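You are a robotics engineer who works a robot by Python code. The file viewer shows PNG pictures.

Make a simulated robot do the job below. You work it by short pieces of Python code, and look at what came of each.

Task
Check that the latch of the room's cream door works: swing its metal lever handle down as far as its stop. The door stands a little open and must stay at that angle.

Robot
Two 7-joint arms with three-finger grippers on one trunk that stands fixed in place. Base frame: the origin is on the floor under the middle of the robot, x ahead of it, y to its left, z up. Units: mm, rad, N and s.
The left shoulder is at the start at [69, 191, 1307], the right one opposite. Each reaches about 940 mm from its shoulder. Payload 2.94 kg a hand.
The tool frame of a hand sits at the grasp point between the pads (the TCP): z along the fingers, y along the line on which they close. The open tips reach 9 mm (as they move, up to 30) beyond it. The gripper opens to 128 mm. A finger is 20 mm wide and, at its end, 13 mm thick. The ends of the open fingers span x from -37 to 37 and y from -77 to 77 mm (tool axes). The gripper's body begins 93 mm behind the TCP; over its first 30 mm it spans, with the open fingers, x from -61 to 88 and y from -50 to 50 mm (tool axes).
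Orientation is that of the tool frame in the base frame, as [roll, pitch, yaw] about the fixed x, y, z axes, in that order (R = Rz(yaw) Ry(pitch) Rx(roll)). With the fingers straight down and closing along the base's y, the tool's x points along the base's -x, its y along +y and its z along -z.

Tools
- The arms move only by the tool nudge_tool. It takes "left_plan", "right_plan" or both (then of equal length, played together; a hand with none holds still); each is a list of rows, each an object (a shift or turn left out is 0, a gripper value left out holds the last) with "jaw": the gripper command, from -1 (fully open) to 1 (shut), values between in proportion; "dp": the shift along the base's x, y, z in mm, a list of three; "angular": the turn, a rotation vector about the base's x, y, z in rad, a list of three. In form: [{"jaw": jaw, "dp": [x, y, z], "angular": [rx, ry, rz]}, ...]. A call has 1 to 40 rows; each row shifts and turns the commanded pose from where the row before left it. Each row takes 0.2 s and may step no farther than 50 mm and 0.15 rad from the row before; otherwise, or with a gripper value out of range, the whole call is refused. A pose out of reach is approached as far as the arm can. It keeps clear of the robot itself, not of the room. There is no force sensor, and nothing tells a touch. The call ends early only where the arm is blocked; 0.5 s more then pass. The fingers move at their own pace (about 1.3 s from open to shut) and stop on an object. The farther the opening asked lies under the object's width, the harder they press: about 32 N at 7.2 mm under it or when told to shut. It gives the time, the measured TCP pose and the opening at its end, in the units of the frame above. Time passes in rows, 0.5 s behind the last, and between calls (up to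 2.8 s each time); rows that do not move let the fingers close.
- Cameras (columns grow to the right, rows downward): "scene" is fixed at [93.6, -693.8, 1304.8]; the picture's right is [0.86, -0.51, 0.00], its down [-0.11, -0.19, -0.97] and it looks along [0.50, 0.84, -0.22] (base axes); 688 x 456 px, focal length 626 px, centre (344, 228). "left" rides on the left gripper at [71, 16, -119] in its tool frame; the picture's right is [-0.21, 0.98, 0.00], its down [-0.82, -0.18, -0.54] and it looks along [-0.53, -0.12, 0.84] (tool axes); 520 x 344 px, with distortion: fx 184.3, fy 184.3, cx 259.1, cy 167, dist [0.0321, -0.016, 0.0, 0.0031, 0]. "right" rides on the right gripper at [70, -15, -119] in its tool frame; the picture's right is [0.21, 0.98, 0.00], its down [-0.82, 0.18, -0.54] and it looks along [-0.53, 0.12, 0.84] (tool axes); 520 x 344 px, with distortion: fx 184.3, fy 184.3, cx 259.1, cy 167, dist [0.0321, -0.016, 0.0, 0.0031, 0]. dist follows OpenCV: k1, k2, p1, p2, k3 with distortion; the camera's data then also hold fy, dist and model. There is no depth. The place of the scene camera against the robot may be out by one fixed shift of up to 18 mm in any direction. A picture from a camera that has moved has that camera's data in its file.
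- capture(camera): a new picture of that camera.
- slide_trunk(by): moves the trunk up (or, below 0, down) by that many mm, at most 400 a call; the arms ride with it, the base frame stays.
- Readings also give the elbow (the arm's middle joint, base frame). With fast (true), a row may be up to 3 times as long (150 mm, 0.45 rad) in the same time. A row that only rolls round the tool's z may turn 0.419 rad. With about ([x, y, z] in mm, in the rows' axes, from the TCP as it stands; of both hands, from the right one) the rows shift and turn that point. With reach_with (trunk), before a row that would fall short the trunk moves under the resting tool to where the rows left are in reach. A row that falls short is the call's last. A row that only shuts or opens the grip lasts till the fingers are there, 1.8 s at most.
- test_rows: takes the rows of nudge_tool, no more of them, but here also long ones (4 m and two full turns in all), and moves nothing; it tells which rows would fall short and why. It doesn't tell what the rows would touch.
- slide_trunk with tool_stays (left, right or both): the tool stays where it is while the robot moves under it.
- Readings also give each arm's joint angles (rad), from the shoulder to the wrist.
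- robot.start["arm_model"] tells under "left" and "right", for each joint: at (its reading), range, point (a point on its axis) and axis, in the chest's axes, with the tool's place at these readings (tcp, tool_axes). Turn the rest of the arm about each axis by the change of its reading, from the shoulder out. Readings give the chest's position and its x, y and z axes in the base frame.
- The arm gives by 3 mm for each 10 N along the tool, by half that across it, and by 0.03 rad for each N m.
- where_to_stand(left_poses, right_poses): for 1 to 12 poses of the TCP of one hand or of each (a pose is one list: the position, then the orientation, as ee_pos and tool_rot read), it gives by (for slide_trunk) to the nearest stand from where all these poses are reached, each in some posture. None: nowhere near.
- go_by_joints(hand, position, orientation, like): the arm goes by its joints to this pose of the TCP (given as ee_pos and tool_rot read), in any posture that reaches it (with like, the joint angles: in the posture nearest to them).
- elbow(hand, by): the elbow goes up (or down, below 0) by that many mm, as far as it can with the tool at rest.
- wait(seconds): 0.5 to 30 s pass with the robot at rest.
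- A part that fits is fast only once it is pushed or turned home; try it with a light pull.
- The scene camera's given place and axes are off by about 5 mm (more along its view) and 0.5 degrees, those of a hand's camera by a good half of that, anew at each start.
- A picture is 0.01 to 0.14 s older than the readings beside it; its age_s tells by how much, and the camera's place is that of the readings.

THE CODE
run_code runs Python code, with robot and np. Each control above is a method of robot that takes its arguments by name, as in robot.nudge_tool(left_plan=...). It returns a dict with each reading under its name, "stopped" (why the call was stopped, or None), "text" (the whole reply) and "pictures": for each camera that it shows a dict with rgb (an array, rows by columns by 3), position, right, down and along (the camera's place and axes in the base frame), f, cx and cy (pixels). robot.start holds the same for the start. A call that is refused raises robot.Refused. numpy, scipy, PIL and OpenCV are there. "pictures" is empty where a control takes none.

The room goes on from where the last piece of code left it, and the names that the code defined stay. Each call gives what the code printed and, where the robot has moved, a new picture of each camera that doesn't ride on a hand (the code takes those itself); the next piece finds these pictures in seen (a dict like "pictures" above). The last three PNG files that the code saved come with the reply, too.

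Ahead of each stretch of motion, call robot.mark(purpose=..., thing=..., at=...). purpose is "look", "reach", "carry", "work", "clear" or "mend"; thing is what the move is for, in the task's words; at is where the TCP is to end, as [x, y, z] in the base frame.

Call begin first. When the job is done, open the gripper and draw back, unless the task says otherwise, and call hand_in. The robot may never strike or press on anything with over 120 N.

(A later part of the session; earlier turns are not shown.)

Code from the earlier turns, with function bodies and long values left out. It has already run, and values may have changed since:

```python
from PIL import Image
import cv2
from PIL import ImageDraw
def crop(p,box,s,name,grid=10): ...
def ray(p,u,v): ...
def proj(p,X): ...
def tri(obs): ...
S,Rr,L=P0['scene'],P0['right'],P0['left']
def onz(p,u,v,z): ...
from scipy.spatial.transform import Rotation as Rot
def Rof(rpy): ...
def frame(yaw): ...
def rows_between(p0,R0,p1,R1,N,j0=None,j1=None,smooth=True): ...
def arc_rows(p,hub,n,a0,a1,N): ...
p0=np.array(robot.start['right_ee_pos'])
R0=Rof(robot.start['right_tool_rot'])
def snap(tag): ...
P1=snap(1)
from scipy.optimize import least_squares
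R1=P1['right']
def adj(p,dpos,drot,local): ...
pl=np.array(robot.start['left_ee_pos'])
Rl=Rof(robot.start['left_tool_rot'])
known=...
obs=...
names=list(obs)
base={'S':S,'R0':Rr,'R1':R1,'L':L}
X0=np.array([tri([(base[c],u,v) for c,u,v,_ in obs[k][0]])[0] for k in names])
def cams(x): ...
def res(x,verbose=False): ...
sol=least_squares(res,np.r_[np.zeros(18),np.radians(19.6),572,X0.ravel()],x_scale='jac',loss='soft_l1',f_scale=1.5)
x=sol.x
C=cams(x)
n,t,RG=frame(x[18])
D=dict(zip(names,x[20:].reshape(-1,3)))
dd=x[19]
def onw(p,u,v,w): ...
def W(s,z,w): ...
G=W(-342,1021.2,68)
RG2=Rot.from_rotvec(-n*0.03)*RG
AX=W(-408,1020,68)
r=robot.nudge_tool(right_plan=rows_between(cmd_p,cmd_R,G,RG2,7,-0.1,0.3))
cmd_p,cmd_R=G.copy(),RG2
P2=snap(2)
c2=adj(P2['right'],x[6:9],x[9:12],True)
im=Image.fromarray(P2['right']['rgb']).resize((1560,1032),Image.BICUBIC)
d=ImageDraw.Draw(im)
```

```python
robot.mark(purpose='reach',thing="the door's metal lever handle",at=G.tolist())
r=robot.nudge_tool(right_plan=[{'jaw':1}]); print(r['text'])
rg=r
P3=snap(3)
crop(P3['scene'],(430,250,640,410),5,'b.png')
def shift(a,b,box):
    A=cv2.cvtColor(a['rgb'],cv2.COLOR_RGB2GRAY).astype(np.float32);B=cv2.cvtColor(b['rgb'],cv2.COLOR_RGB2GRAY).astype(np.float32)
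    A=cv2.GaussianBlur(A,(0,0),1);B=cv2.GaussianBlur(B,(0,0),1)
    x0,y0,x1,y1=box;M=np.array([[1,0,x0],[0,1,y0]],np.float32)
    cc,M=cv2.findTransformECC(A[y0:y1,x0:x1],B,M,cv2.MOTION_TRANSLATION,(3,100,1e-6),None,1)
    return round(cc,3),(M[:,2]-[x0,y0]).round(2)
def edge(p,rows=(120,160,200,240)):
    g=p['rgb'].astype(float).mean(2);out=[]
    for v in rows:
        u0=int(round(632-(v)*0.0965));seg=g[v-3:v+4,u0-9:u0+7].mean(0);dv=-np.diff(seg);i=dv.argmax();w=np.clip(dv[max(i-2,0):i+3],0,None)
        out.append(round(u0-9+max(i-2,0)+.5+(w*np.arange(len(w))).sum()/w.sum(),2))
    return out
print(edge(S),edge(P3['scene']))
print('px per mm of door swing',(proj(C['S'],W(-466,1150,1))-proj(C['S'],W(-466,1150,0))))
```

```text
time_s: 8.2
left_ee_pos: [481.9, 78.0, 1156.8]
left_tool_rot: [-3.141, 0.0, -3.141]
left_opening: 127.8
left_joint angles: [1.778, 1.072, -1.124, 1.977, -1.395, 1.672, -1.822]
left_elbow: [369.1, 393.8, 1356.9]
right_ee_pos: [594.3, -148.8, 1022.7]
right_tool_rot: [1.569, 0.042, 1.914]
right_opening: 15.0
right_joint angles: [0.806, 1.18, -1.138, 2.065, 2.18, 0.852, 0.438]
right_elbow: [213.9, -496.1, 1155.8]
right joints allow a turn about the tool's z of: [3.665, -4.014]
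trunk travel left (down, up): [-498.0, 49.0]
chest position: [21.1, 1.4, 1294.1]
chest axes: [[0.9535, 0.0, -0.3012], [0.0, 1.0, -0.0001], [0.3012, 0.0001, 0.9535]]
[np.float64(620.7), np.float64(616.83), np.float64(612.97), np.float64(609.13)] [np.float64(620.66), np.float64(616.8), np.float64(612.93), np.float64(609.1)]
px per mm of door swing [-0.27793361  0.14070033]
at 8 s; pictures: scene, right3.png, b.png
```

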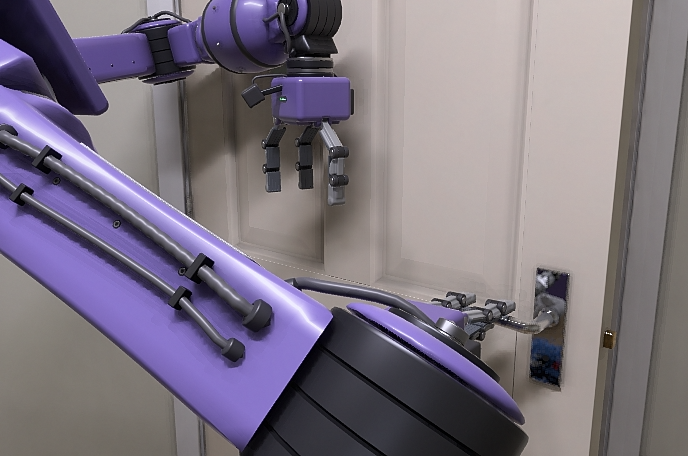

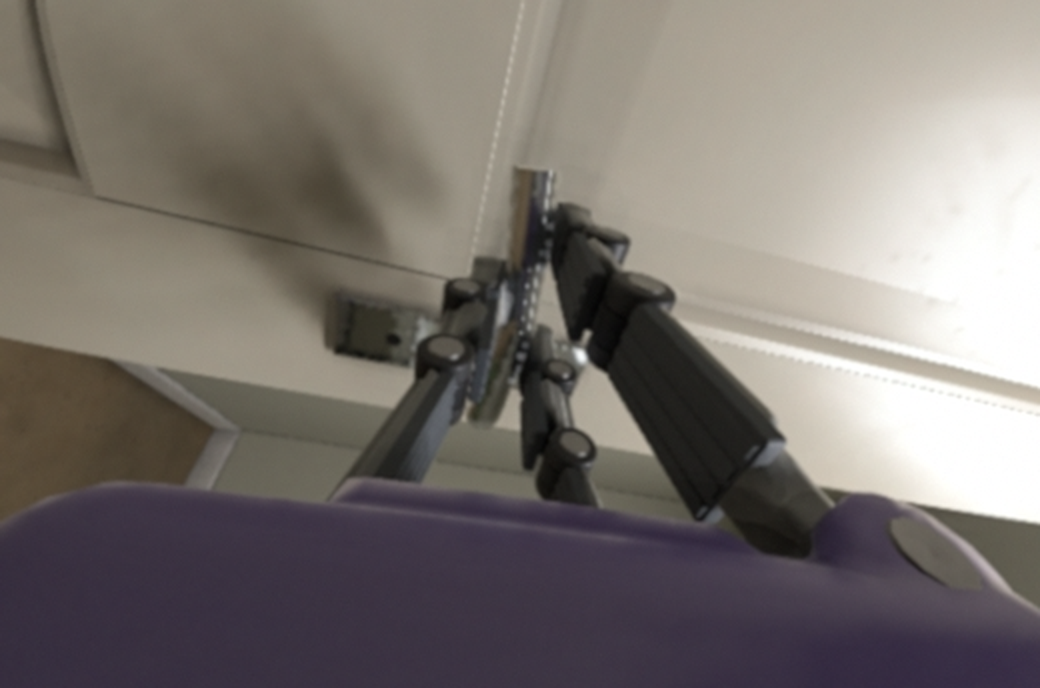

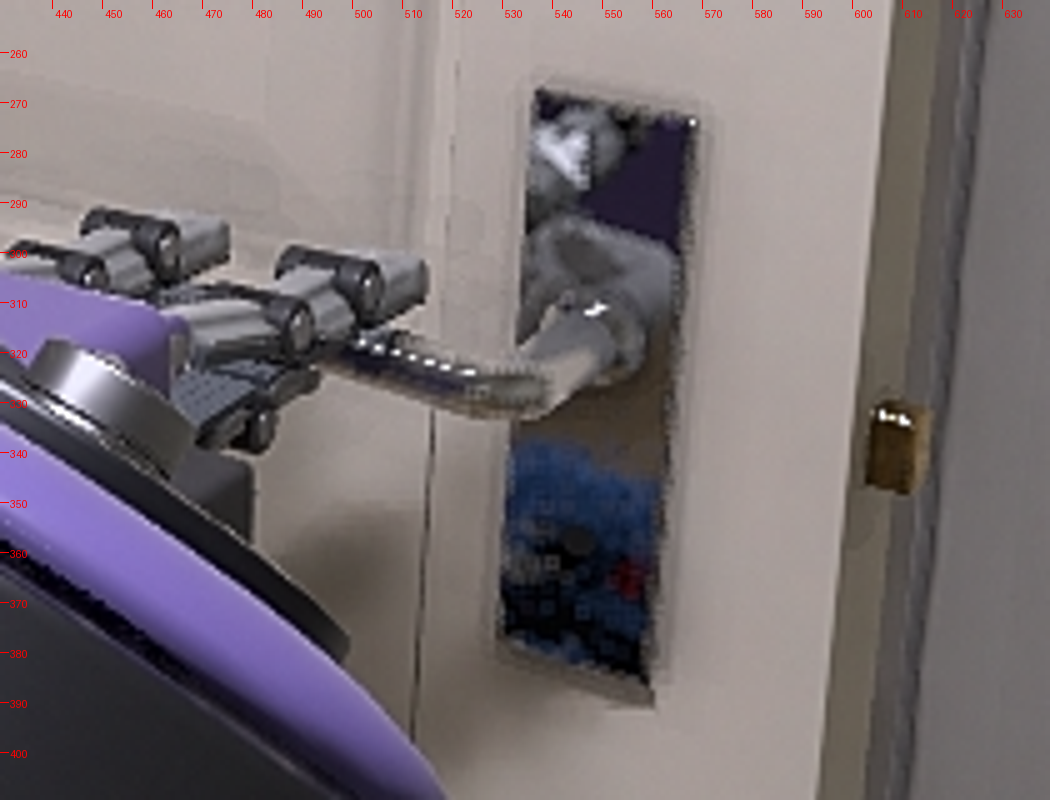

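```python
ang=0.
def report(r):
    p=np.array(r['right_ee_pos']);R=Rof(r['right_tool_rot'])
    e=cmd_R.inv().apply(p-cmd_p); er=(cmd_R.inv()*R).as_rotvec()
    v=p-AX; a=np.degrees(np.arctan2(-v[2],t@v))+np.degrees(np.arctan2(1.2,66))
    print('cmd',round(np.degrees(ang),1),'pos angle',a.round(1),'roll',np.degrees(-(R*RG2.inv()).as_rotvec()@n).round(1),'err tool',e.round(1),'rot err',er.round(3),'open',r['right_opening'],'stopped',r['stopped'])
def turn(deg,N):
    global ang,cmd_p,cmd_R
    a1=np.radians(deg);rows,end=arc_rows(cmd_p,AX,n,ang,a1,N)
    r=robot.nudge_tool(right_plan=rows)
    cmd_R=Rot.from_rotvec(-n*(a1-ang))*cmd_R;cmd_p=end;ang=a1;report(r);return r
def at(deg): return (AX+Rot.from_rotvec(-n*np.radians(deg)).apply(G-AX)).tolist()
report(rg)
robot.mark(purpose='work',thing="the door's metal lever handle",at=at(25))
r=turn(25,7)
P4=snap(4);crop(P4['scene'],(430,250,640,410),5,'b.png');print(edge(P4['scene']))
```

```text
cmd 0.0 pos angle -1.3 roll 0.7 err tool [-0.5  1.5  0.6] rot err [-0.002 -0.005 -0.012] open 15.0 stopped None
cmd 25.0 pos angle 23.3 roll 25.0 err tool [1.2 2.1 2.3] rot err [-0.008 -0.003  0.   ] open 14.9 stopped None
[np.float64(620.74), np.float64(616.91), np.float64(613.07), np.float64(609.21)]
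at 10 s; pictures: scene, right4.png, b.png
```

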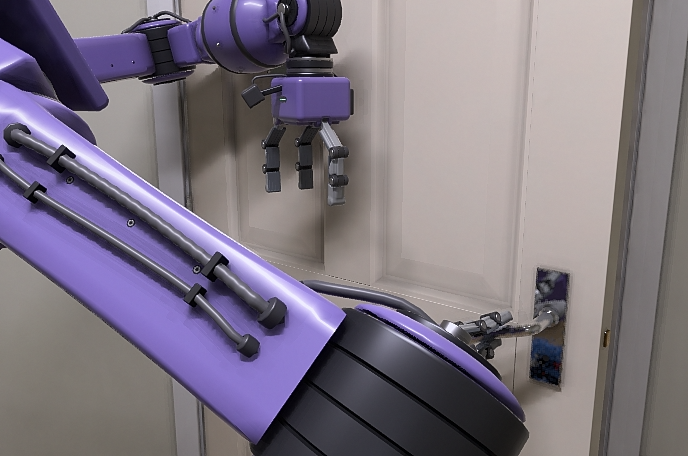

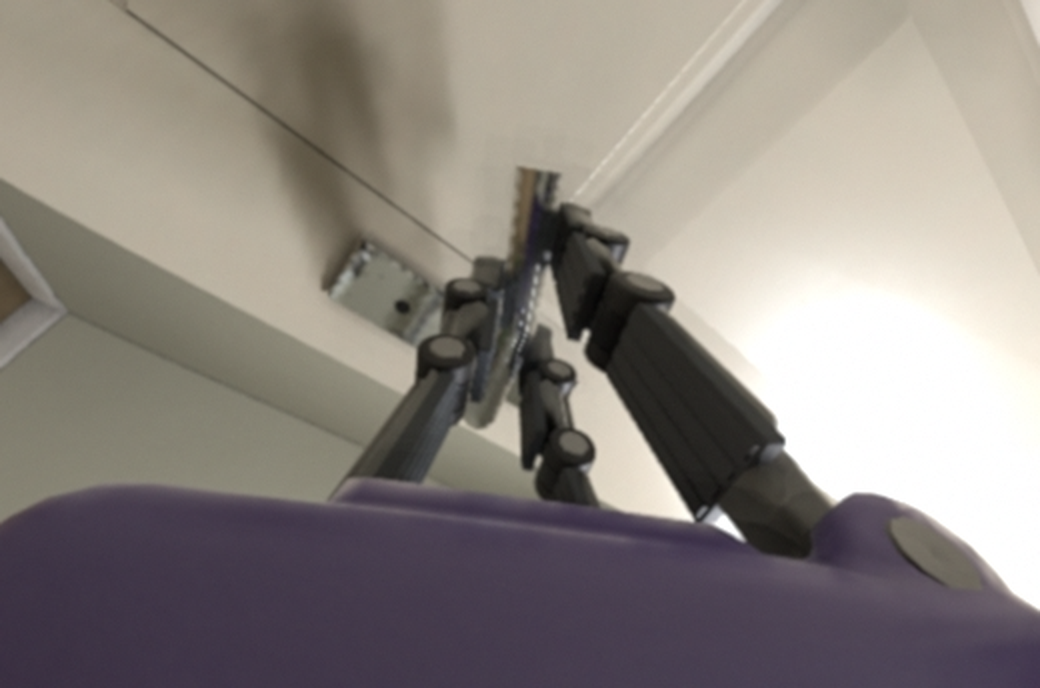

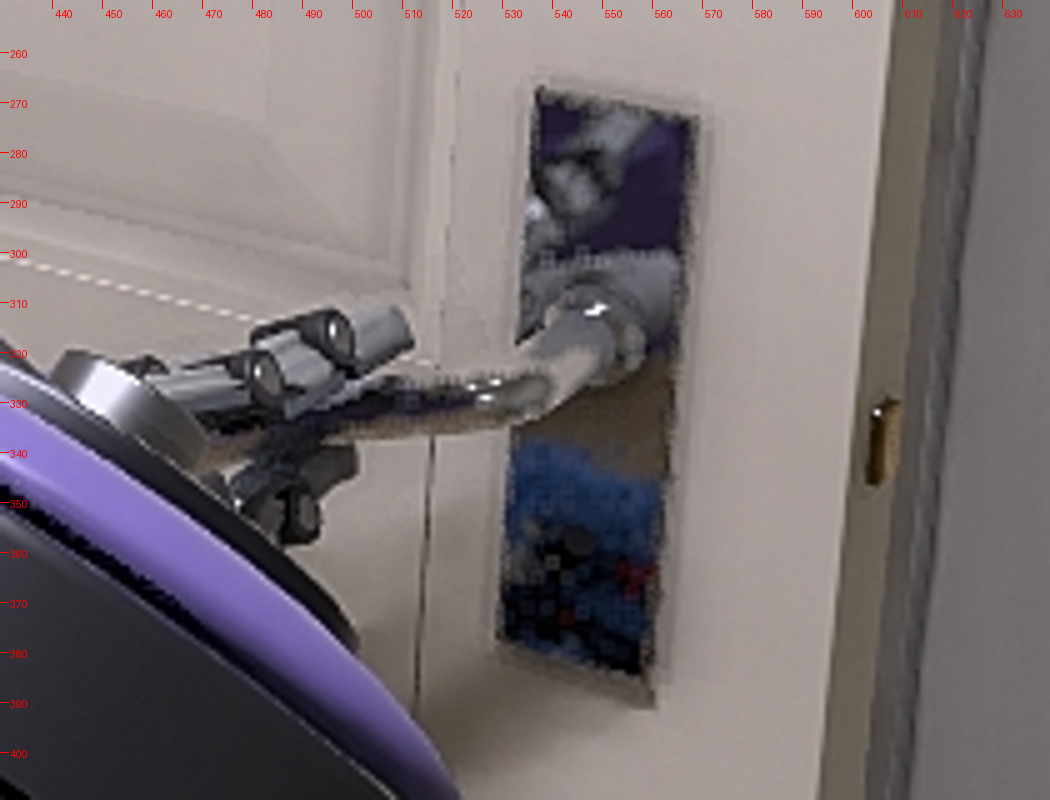

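```python
def lever_angle(P):
    c=adj(P['right'],x[6:9],x[9:12],True); return c
robot.mark(purpose='work',thing="the door's metal lever handle",at=at(36))
r=turn(36,4)
P5=snap(5);crop(P5['scene'],(430,250,640,410),5,'b.png');print(edge(P5['scene']))
ims=[Image.fromarray(P['right']['rgb']).crop((215,70,305,225)).resize((450,775),Image.BICUBIC) for P in (P3,P4,P5)]
o=Image.new('RGB',(1350,775));[o.paste(m,(450*i,0)) for i,m in enumerate(ims)];o.save('c.png')
```

```text
cmd 36.0 pos angle 33.4 roll 36.0 err tool [2.  3.2 1.6] rot err [-0.008 -0.002 -0.001] open 14.9 stopped None
[np.float64(620.64), np.float64(616.79), np.float64(612.91), np.float64(609.08)]
at 11 s; pictures: scene, right5.png, b.png, c.png
```

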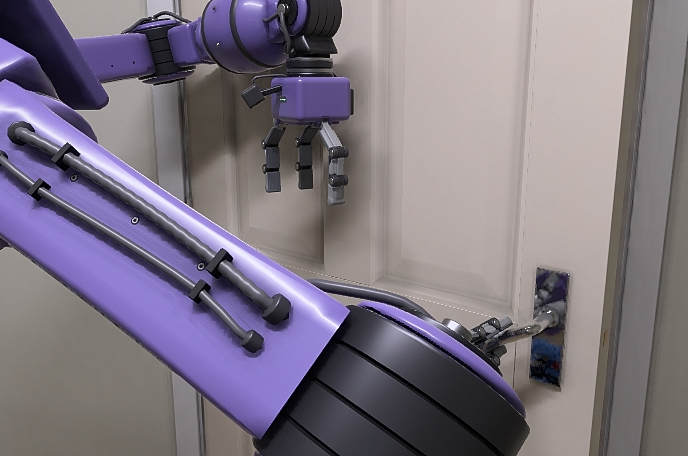

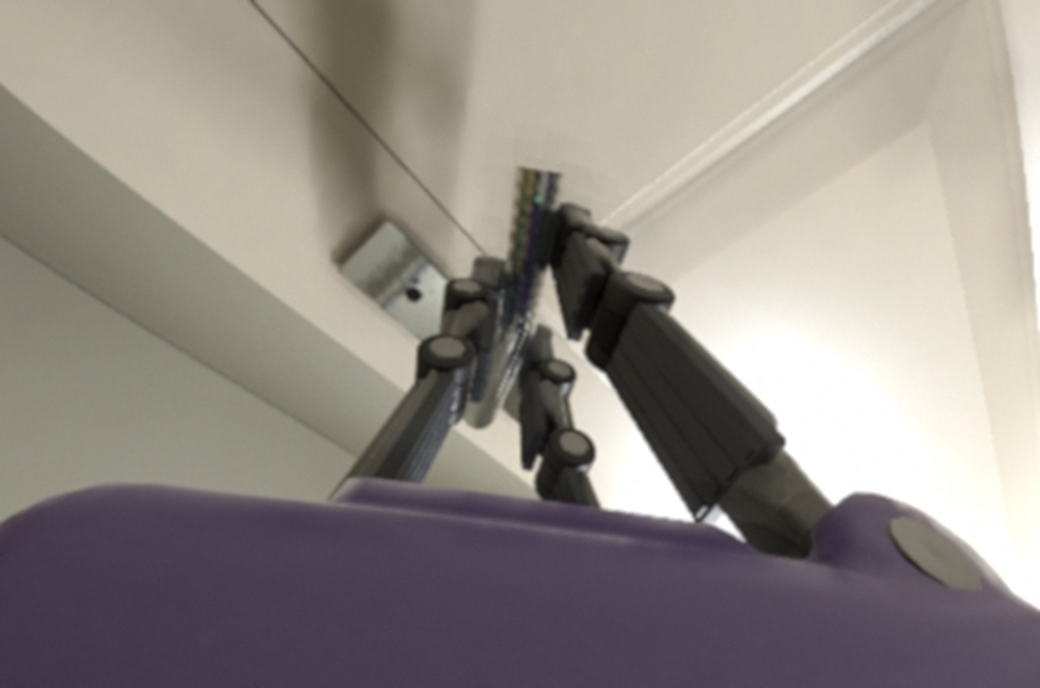

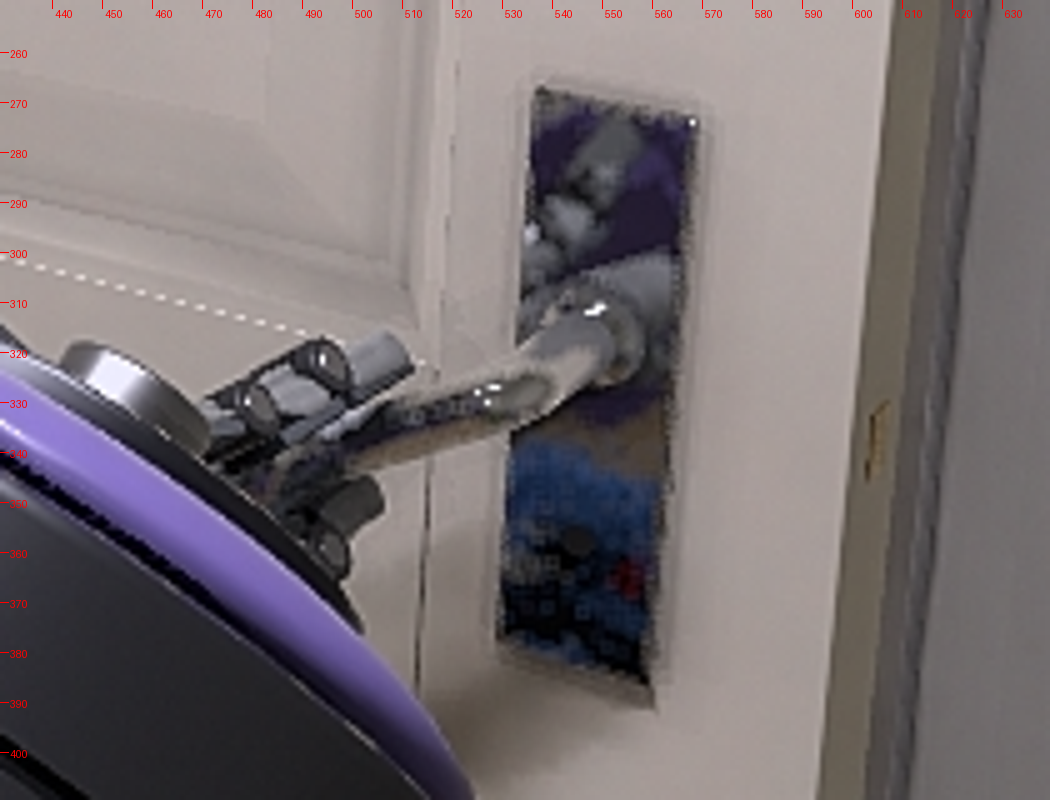

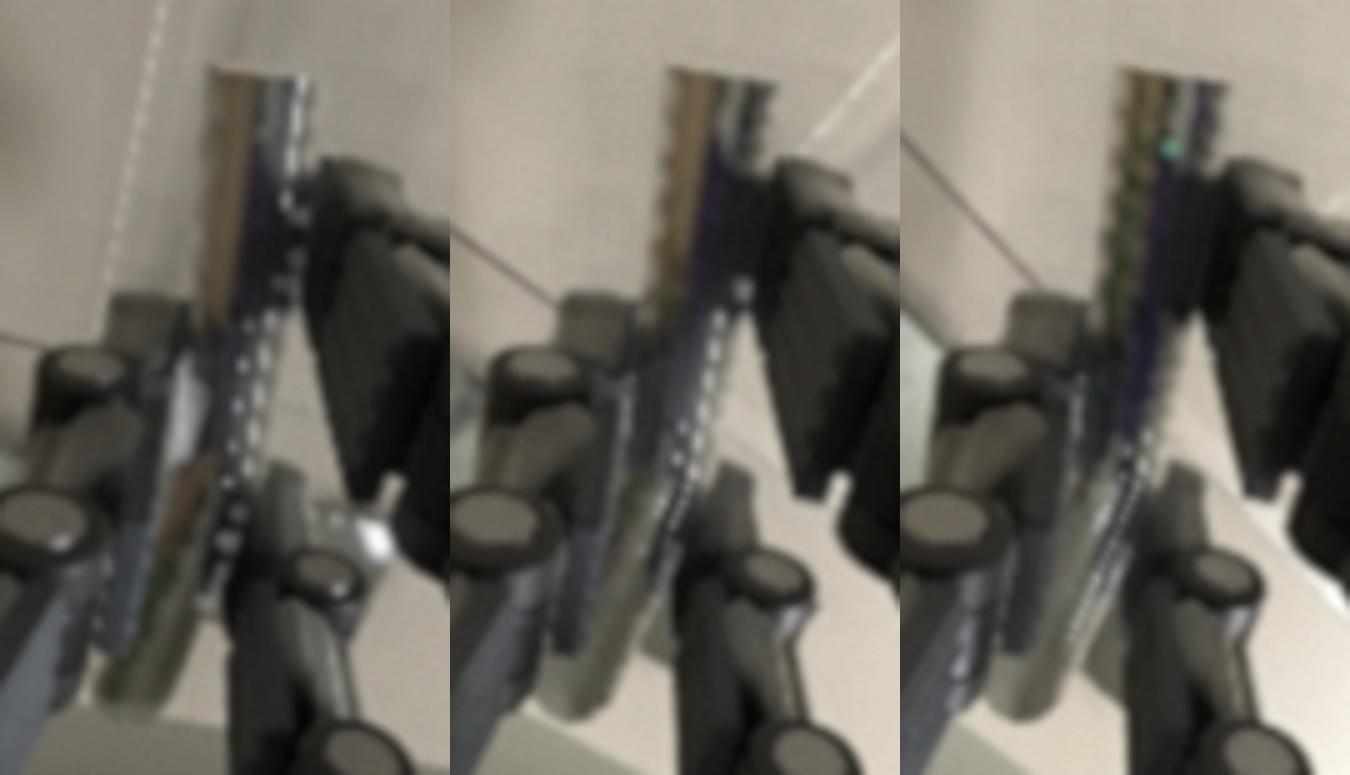

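```python
robot.mark(purpose='work',thing="the door's metal lever handle",at=at(42))
r=turn(42,3)
P6=snap(6);crop(P6['scene'],(430,250,640,410),5,'b.png');print(edge(P6['scene']))
def strip(Ps):
    ims=[Image.fromarray(P['right']['rgb']).crop((215,70,305,225)).resize((450,775),Image.BICUBIC) for P in Ps]
    o=Image.new('RGB',(450*len(Ps),775));[o.paste(m,(450*i,0)) for i,m in enumerate(ims)];o.save('c.png')
strip((P4,P5,P6))
```

```text
cmd 42.0 pos angle 39.5 roll 42.0 err tool [0.3 2.9 1. ] rot err [-0.006 -0.003  0.   ] open 14.9 stopped None
[np.float64(620.73), np.float64(616.89), np.float64(613.05), np.float64(609.18)]
at 12 s; pictures: scene, right6.png, b.png, c.png
```

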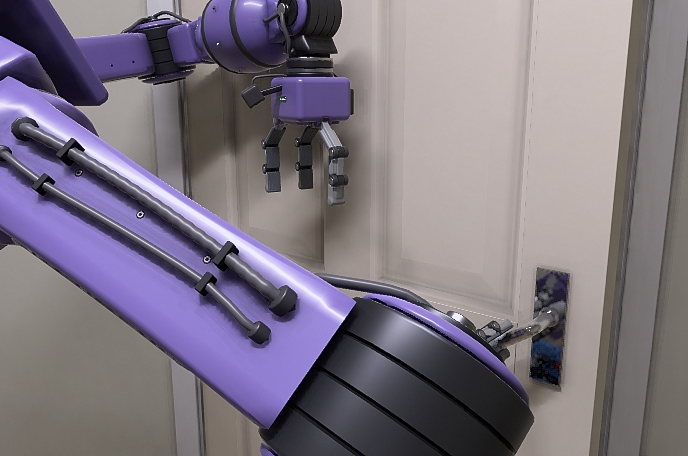

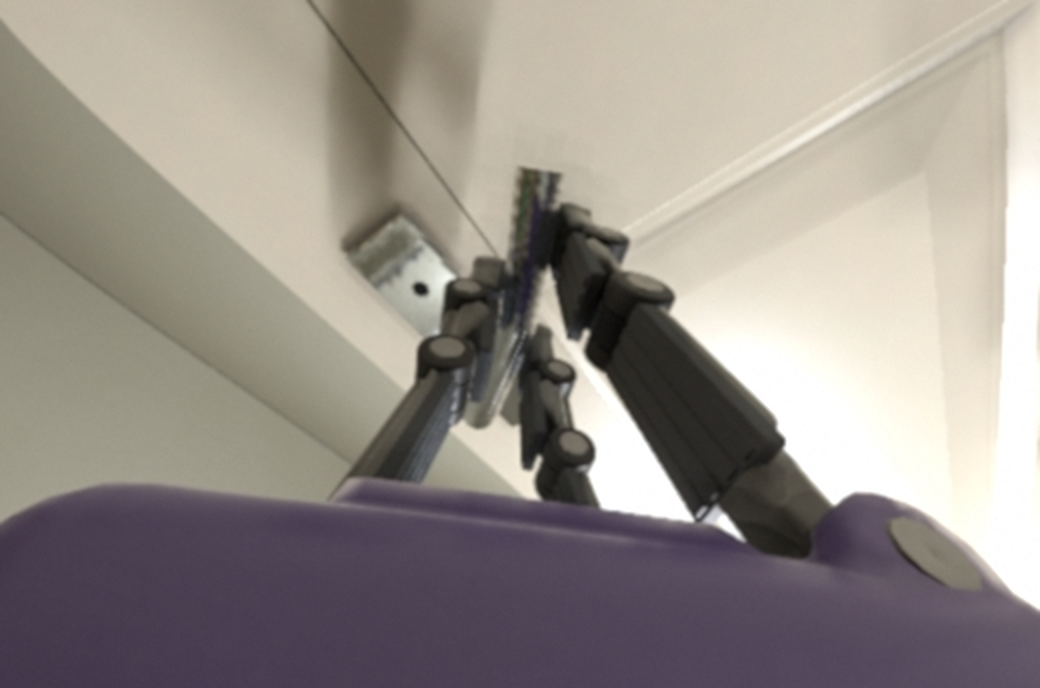

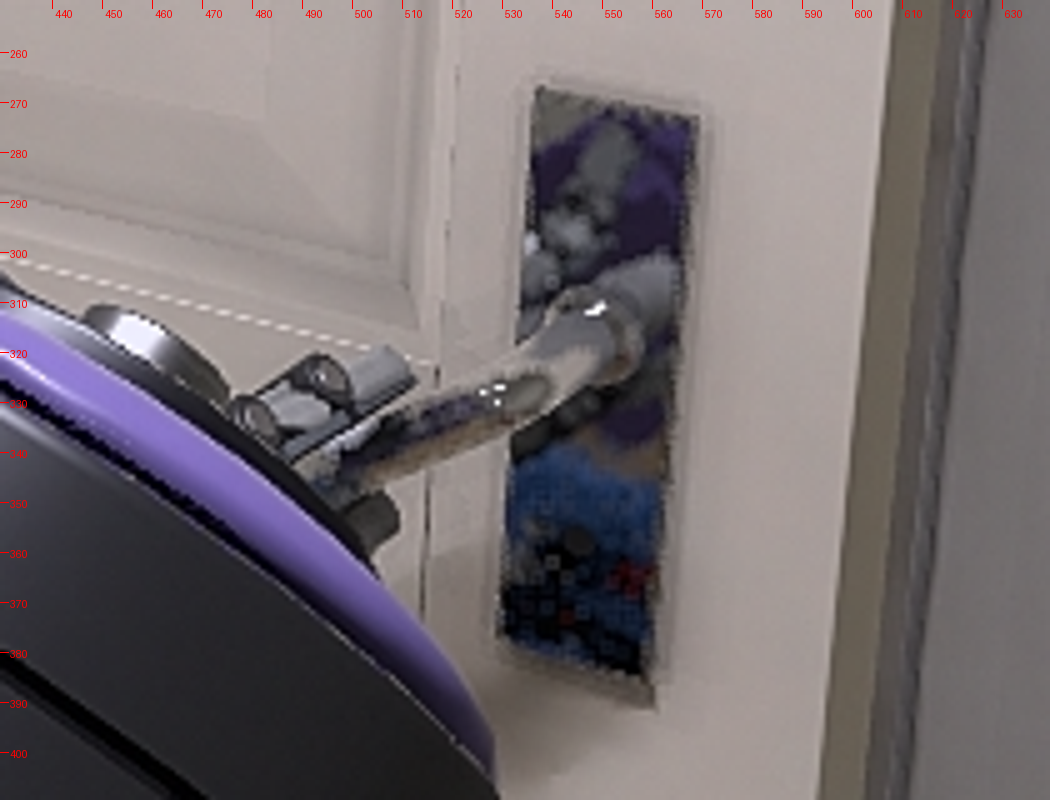

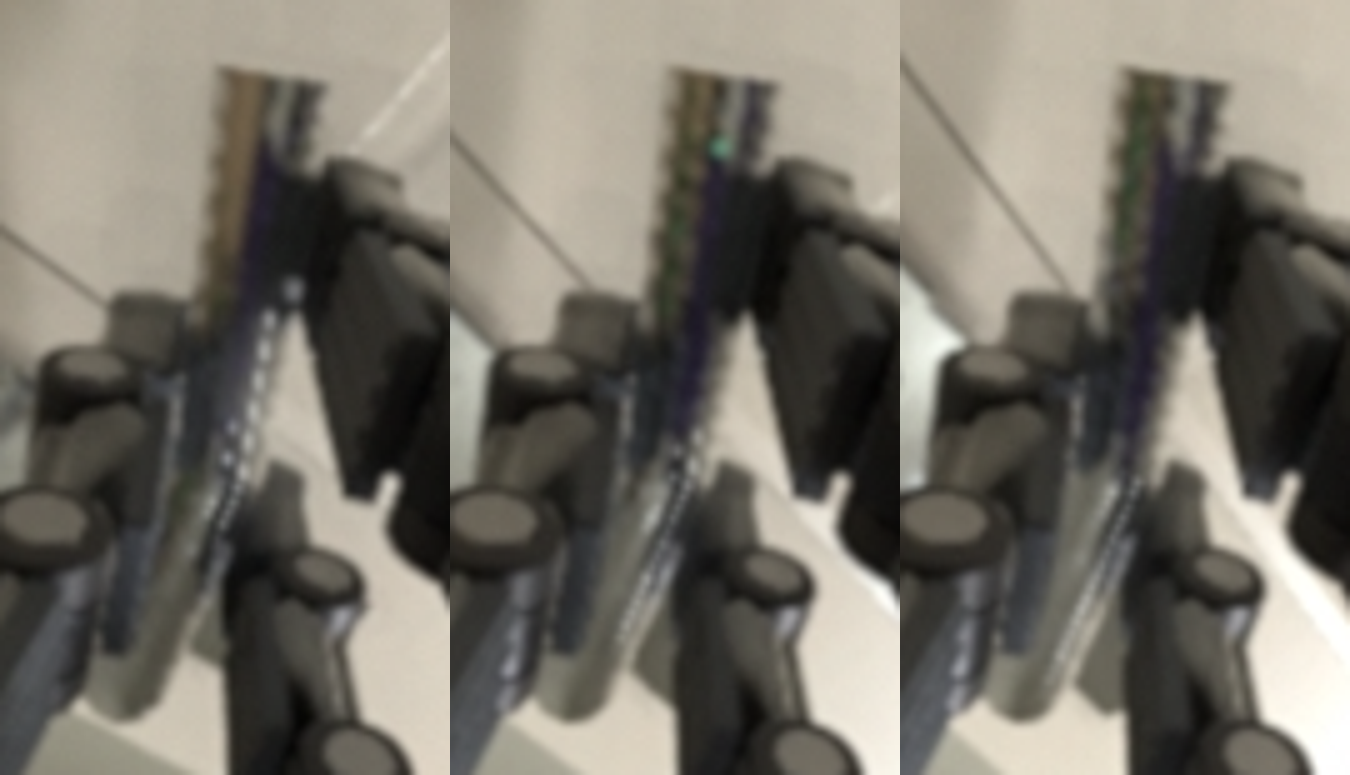

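```python
robot.mark(purpose='work',thing="the door's metal lever handle",at=at(49))
r=turn(49,3)
P7=snap(7);crop(P7['scene'],(430,250,640,410),5,'b.png');print(edge(P7['scene']))
strip((P5,P6,P7))
```

```text
cmd 49.0 pos angle 38.8 roll 46.3 err tool [-0.7 11.9  2.6] rot err [-0.025 -0.008  0.047] open 15.8 stopped None
[np.float64(621.16), np.float64(617.29), np.float64(613.42), np.float64(609.54)]
at 13 s; pictures: scene, right7.png, b.png, c.png
```

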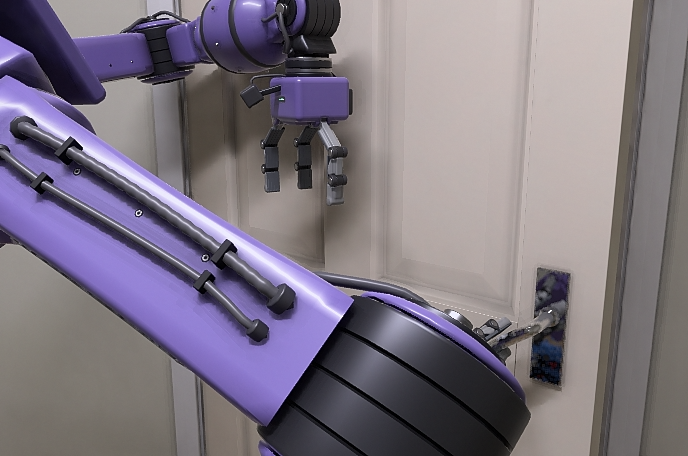

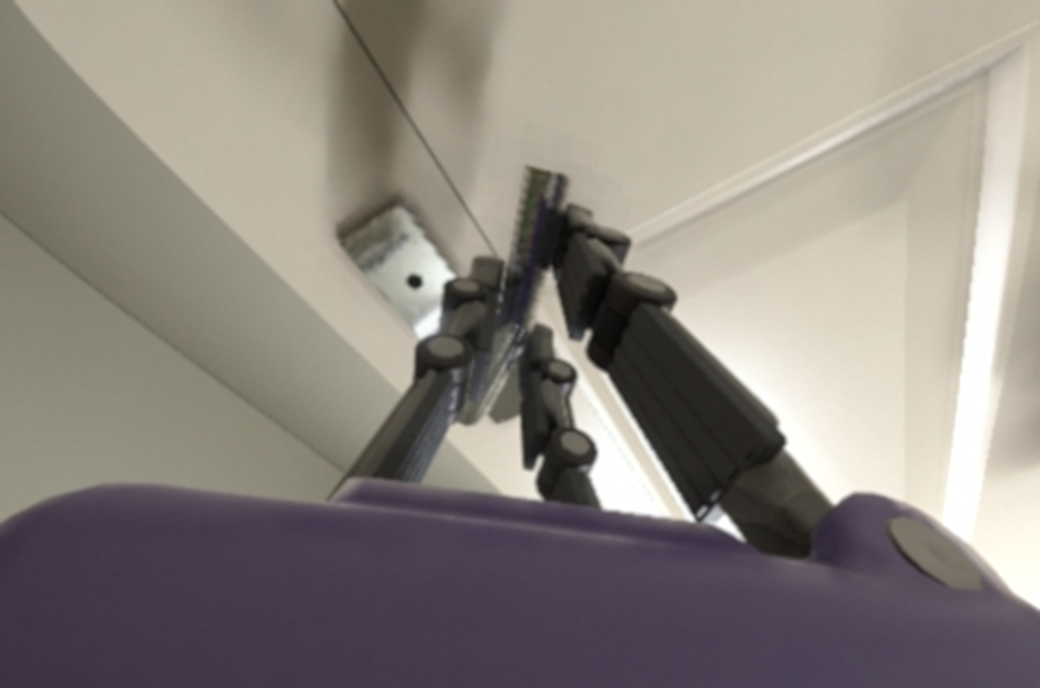

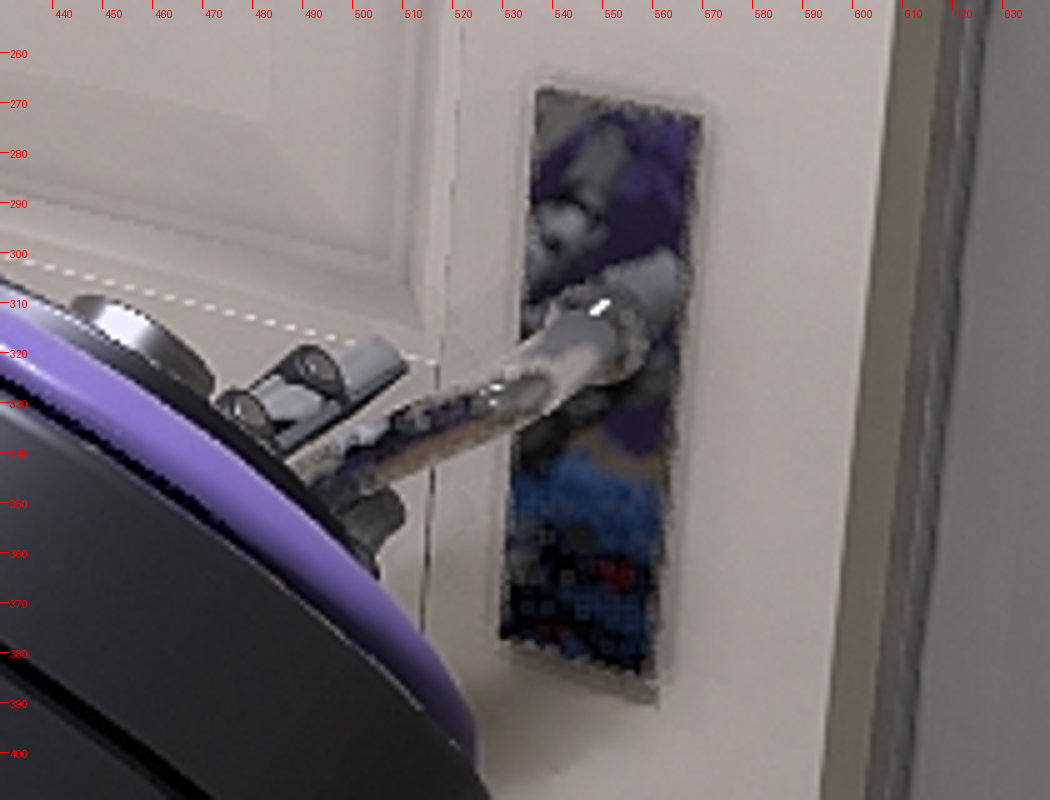

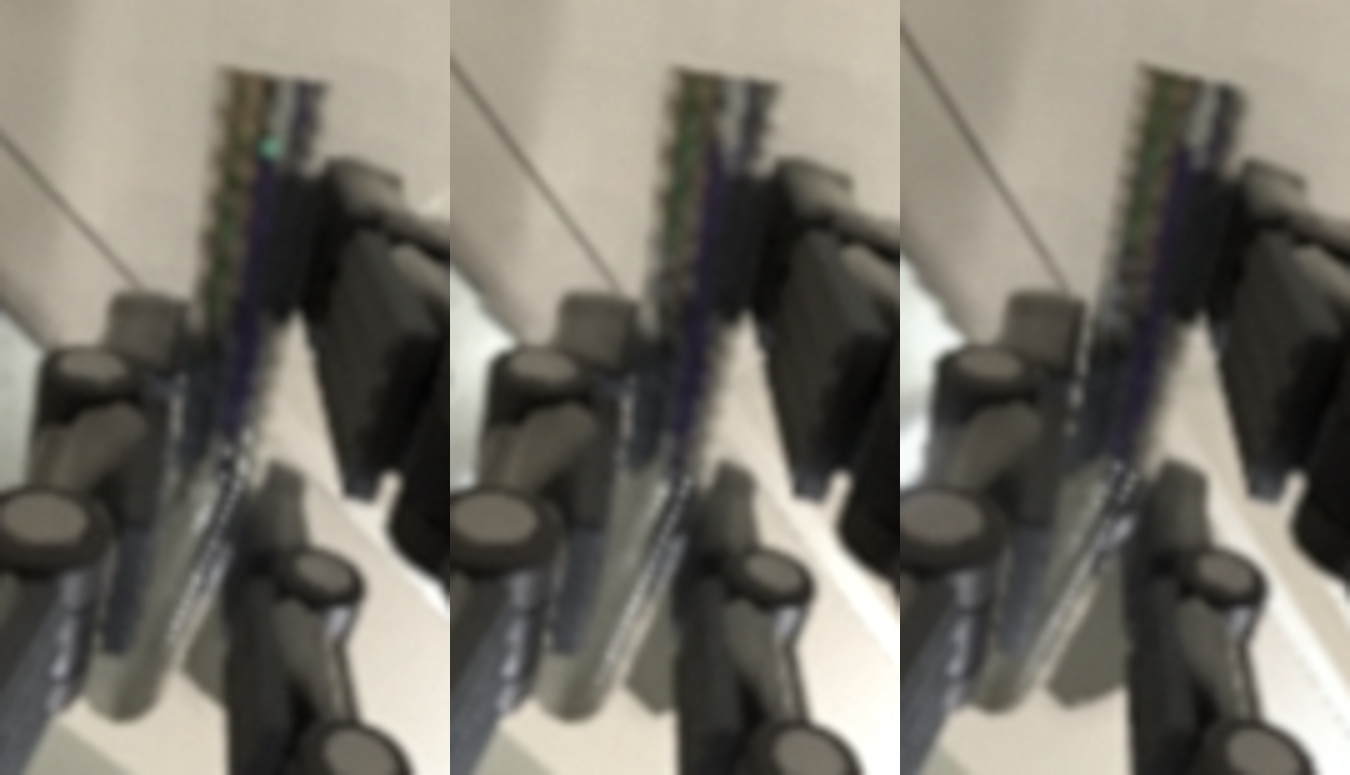

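```python
robot.mark(purpose='work',thing="the door's metal lever handle",at=at(0.5))
r=turn(0.5,11)
P8=snap(8);crop(P8['scene'],(430,250,640,410),5,'b.png');print(edge(P8['scene']),edge(S))
```

```text
cmd 0.5 pos angle -0.8 roll 1.8 err tool [0.7 1.5 1. ] rot err [-0.003 -0.002 -0.022] open 14.8 stopped None
[np.float64(620.82), np.float64(616.99), np.float64(613.11), np.float64(609.26)] [np.float64(620.7), np.float64(616.83), np.float64(612.97), np.float64(609.13)]
at 16 s; pictures: scene, right8.png, b.png
```

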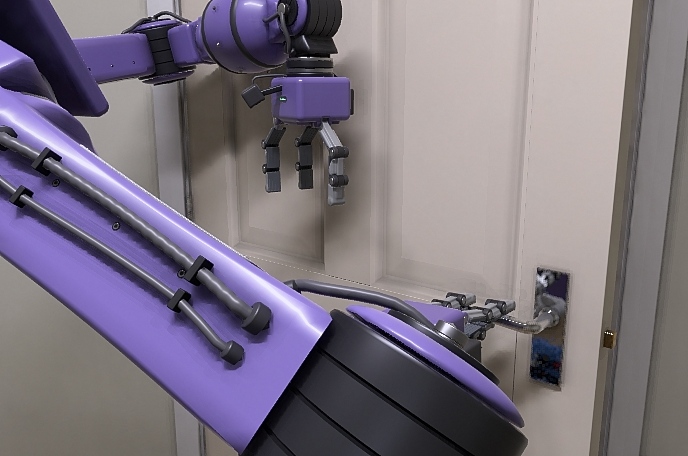

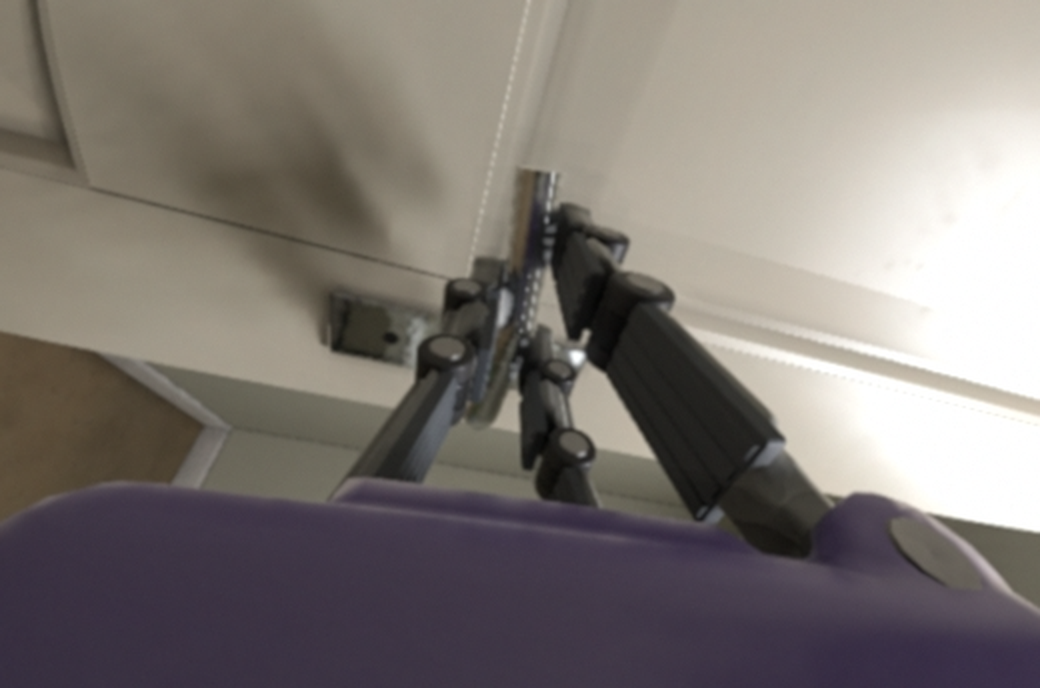

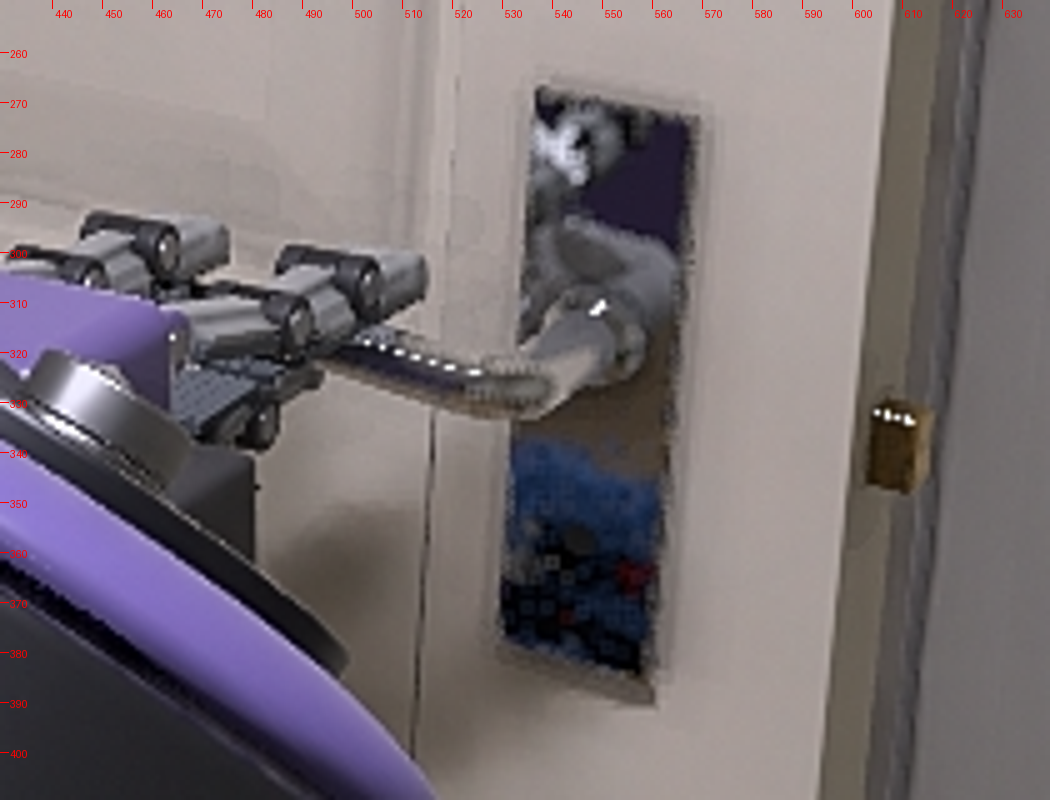

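```python
back=cmd_p-130*n
robot.mark(purpose='clear',thing="the door's metal lever handle",at=back.tolist())
r=robot.nudge_tool(right_plan=[{'jaw':0.2}]+rows_between(cmd_p,cmd_R,back,cmd_R,7,0.2,-1)); print(r['text'])
P9=snap(9);crop(P9['scene'],(430,250,640,410),5,'b.png');print(edge(P9['scene']),edge(S))
```

```text
time_s: 18.6
left_ee_pos: [483.1, 77.2, 1155.2]
left_tool_rot: [-3.141, 0.0, -3.139]
left_opening: 127.8
left_joint angles: [1.778, 1.072, -1.124, 1.977, -1.395, 1.672, -1.822]
left_elbow: [370.8, 395.3, 1356.0]
right_ee_pos: [473.6, -192.2, 1020.8]
right_tool_rot: [1.572, 0.036, 1.915]
right_opening: 128.2
right_joint angles: [0.545, 1.388, -1.154, 2.314, 1.95, 0.991, 0.538]
right_elbow: [139.2, -540.5, 1195.6]
right joints allow a turn about the tool's z of: [3.84, -3.665]
trunk travel left (down, up): [-498.0, 49.0]
chest position: [21.0, 0.4, 1295.8]
chest axes: [[0.9534, 0.0, -0.3018], [0.0, 1.0, 0.0], [0.3018, 0.0, 0.9534]]
[np.float64(620.81), np.float64(616.98), np.float64(613.11), np.float64(609.27)] [np.float64(620.7), np.float64(616.83), np.float64(612.97), np.float64(609.13)]
at 19 s; pictures: scene, right9.png, b.png
```

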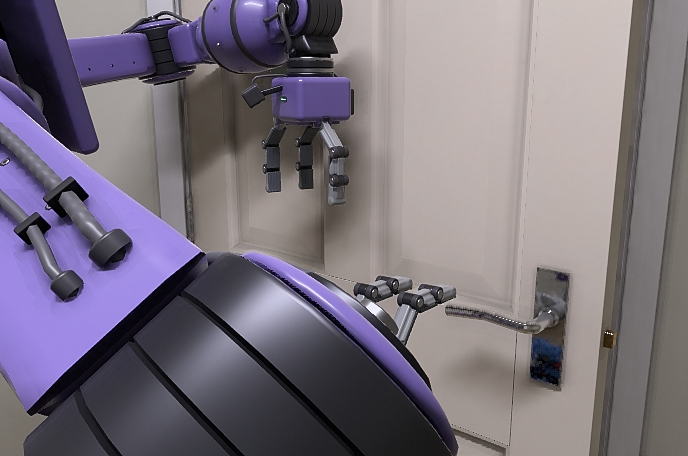

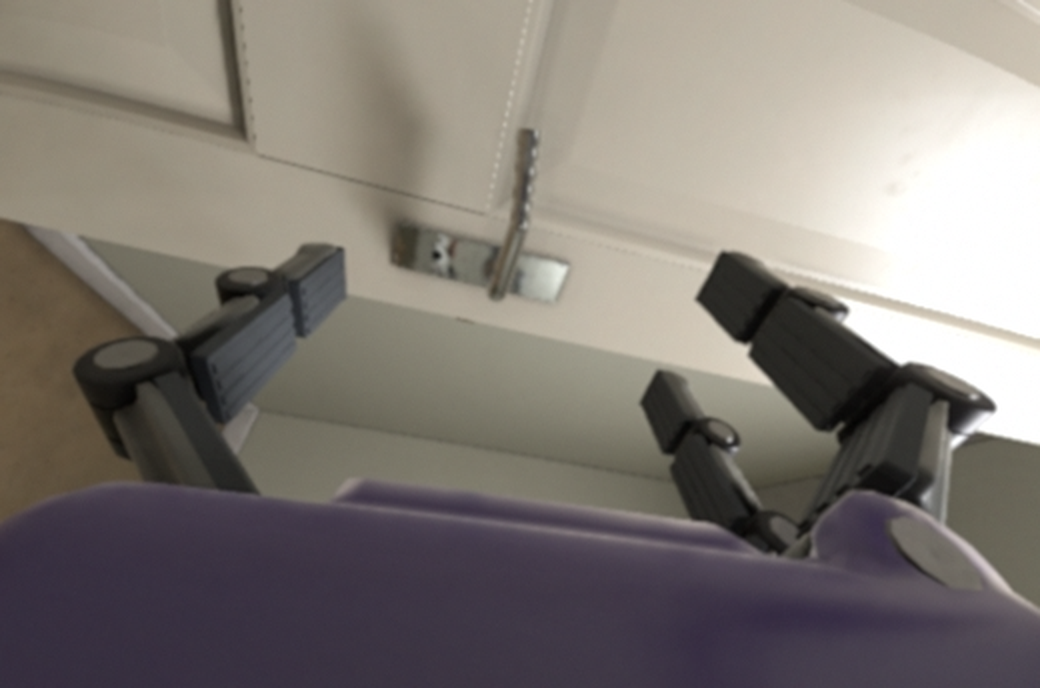

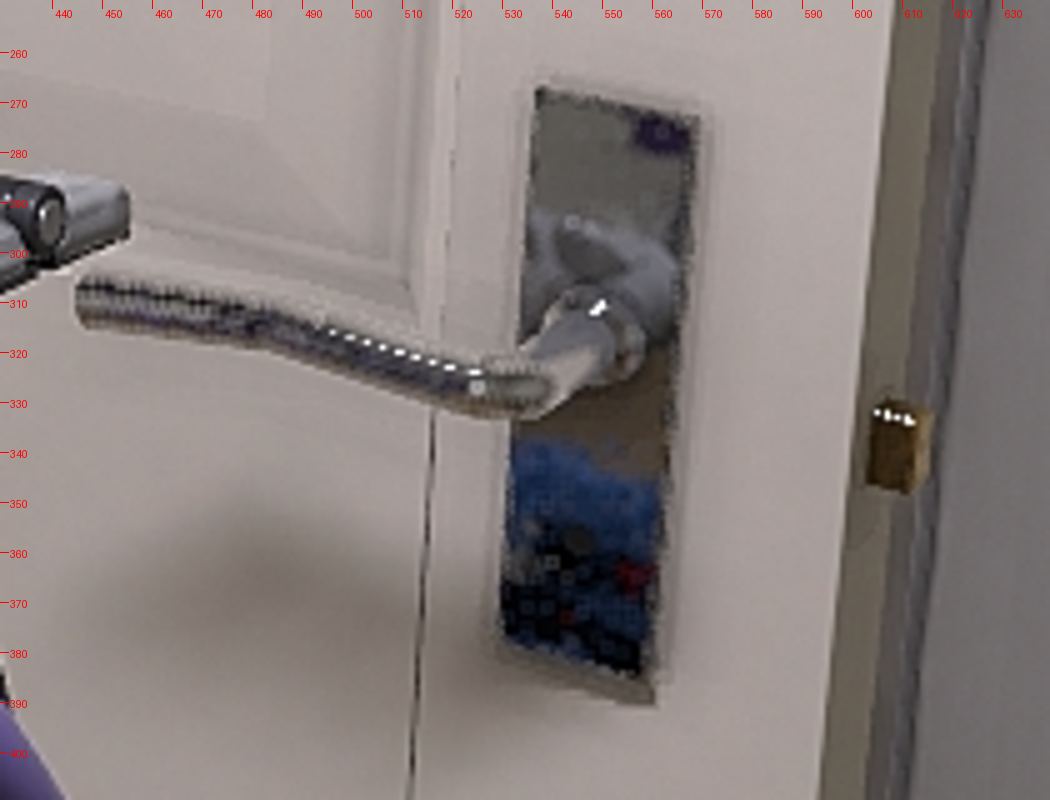

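Request:
hand_in()

```text
Handed in.
```

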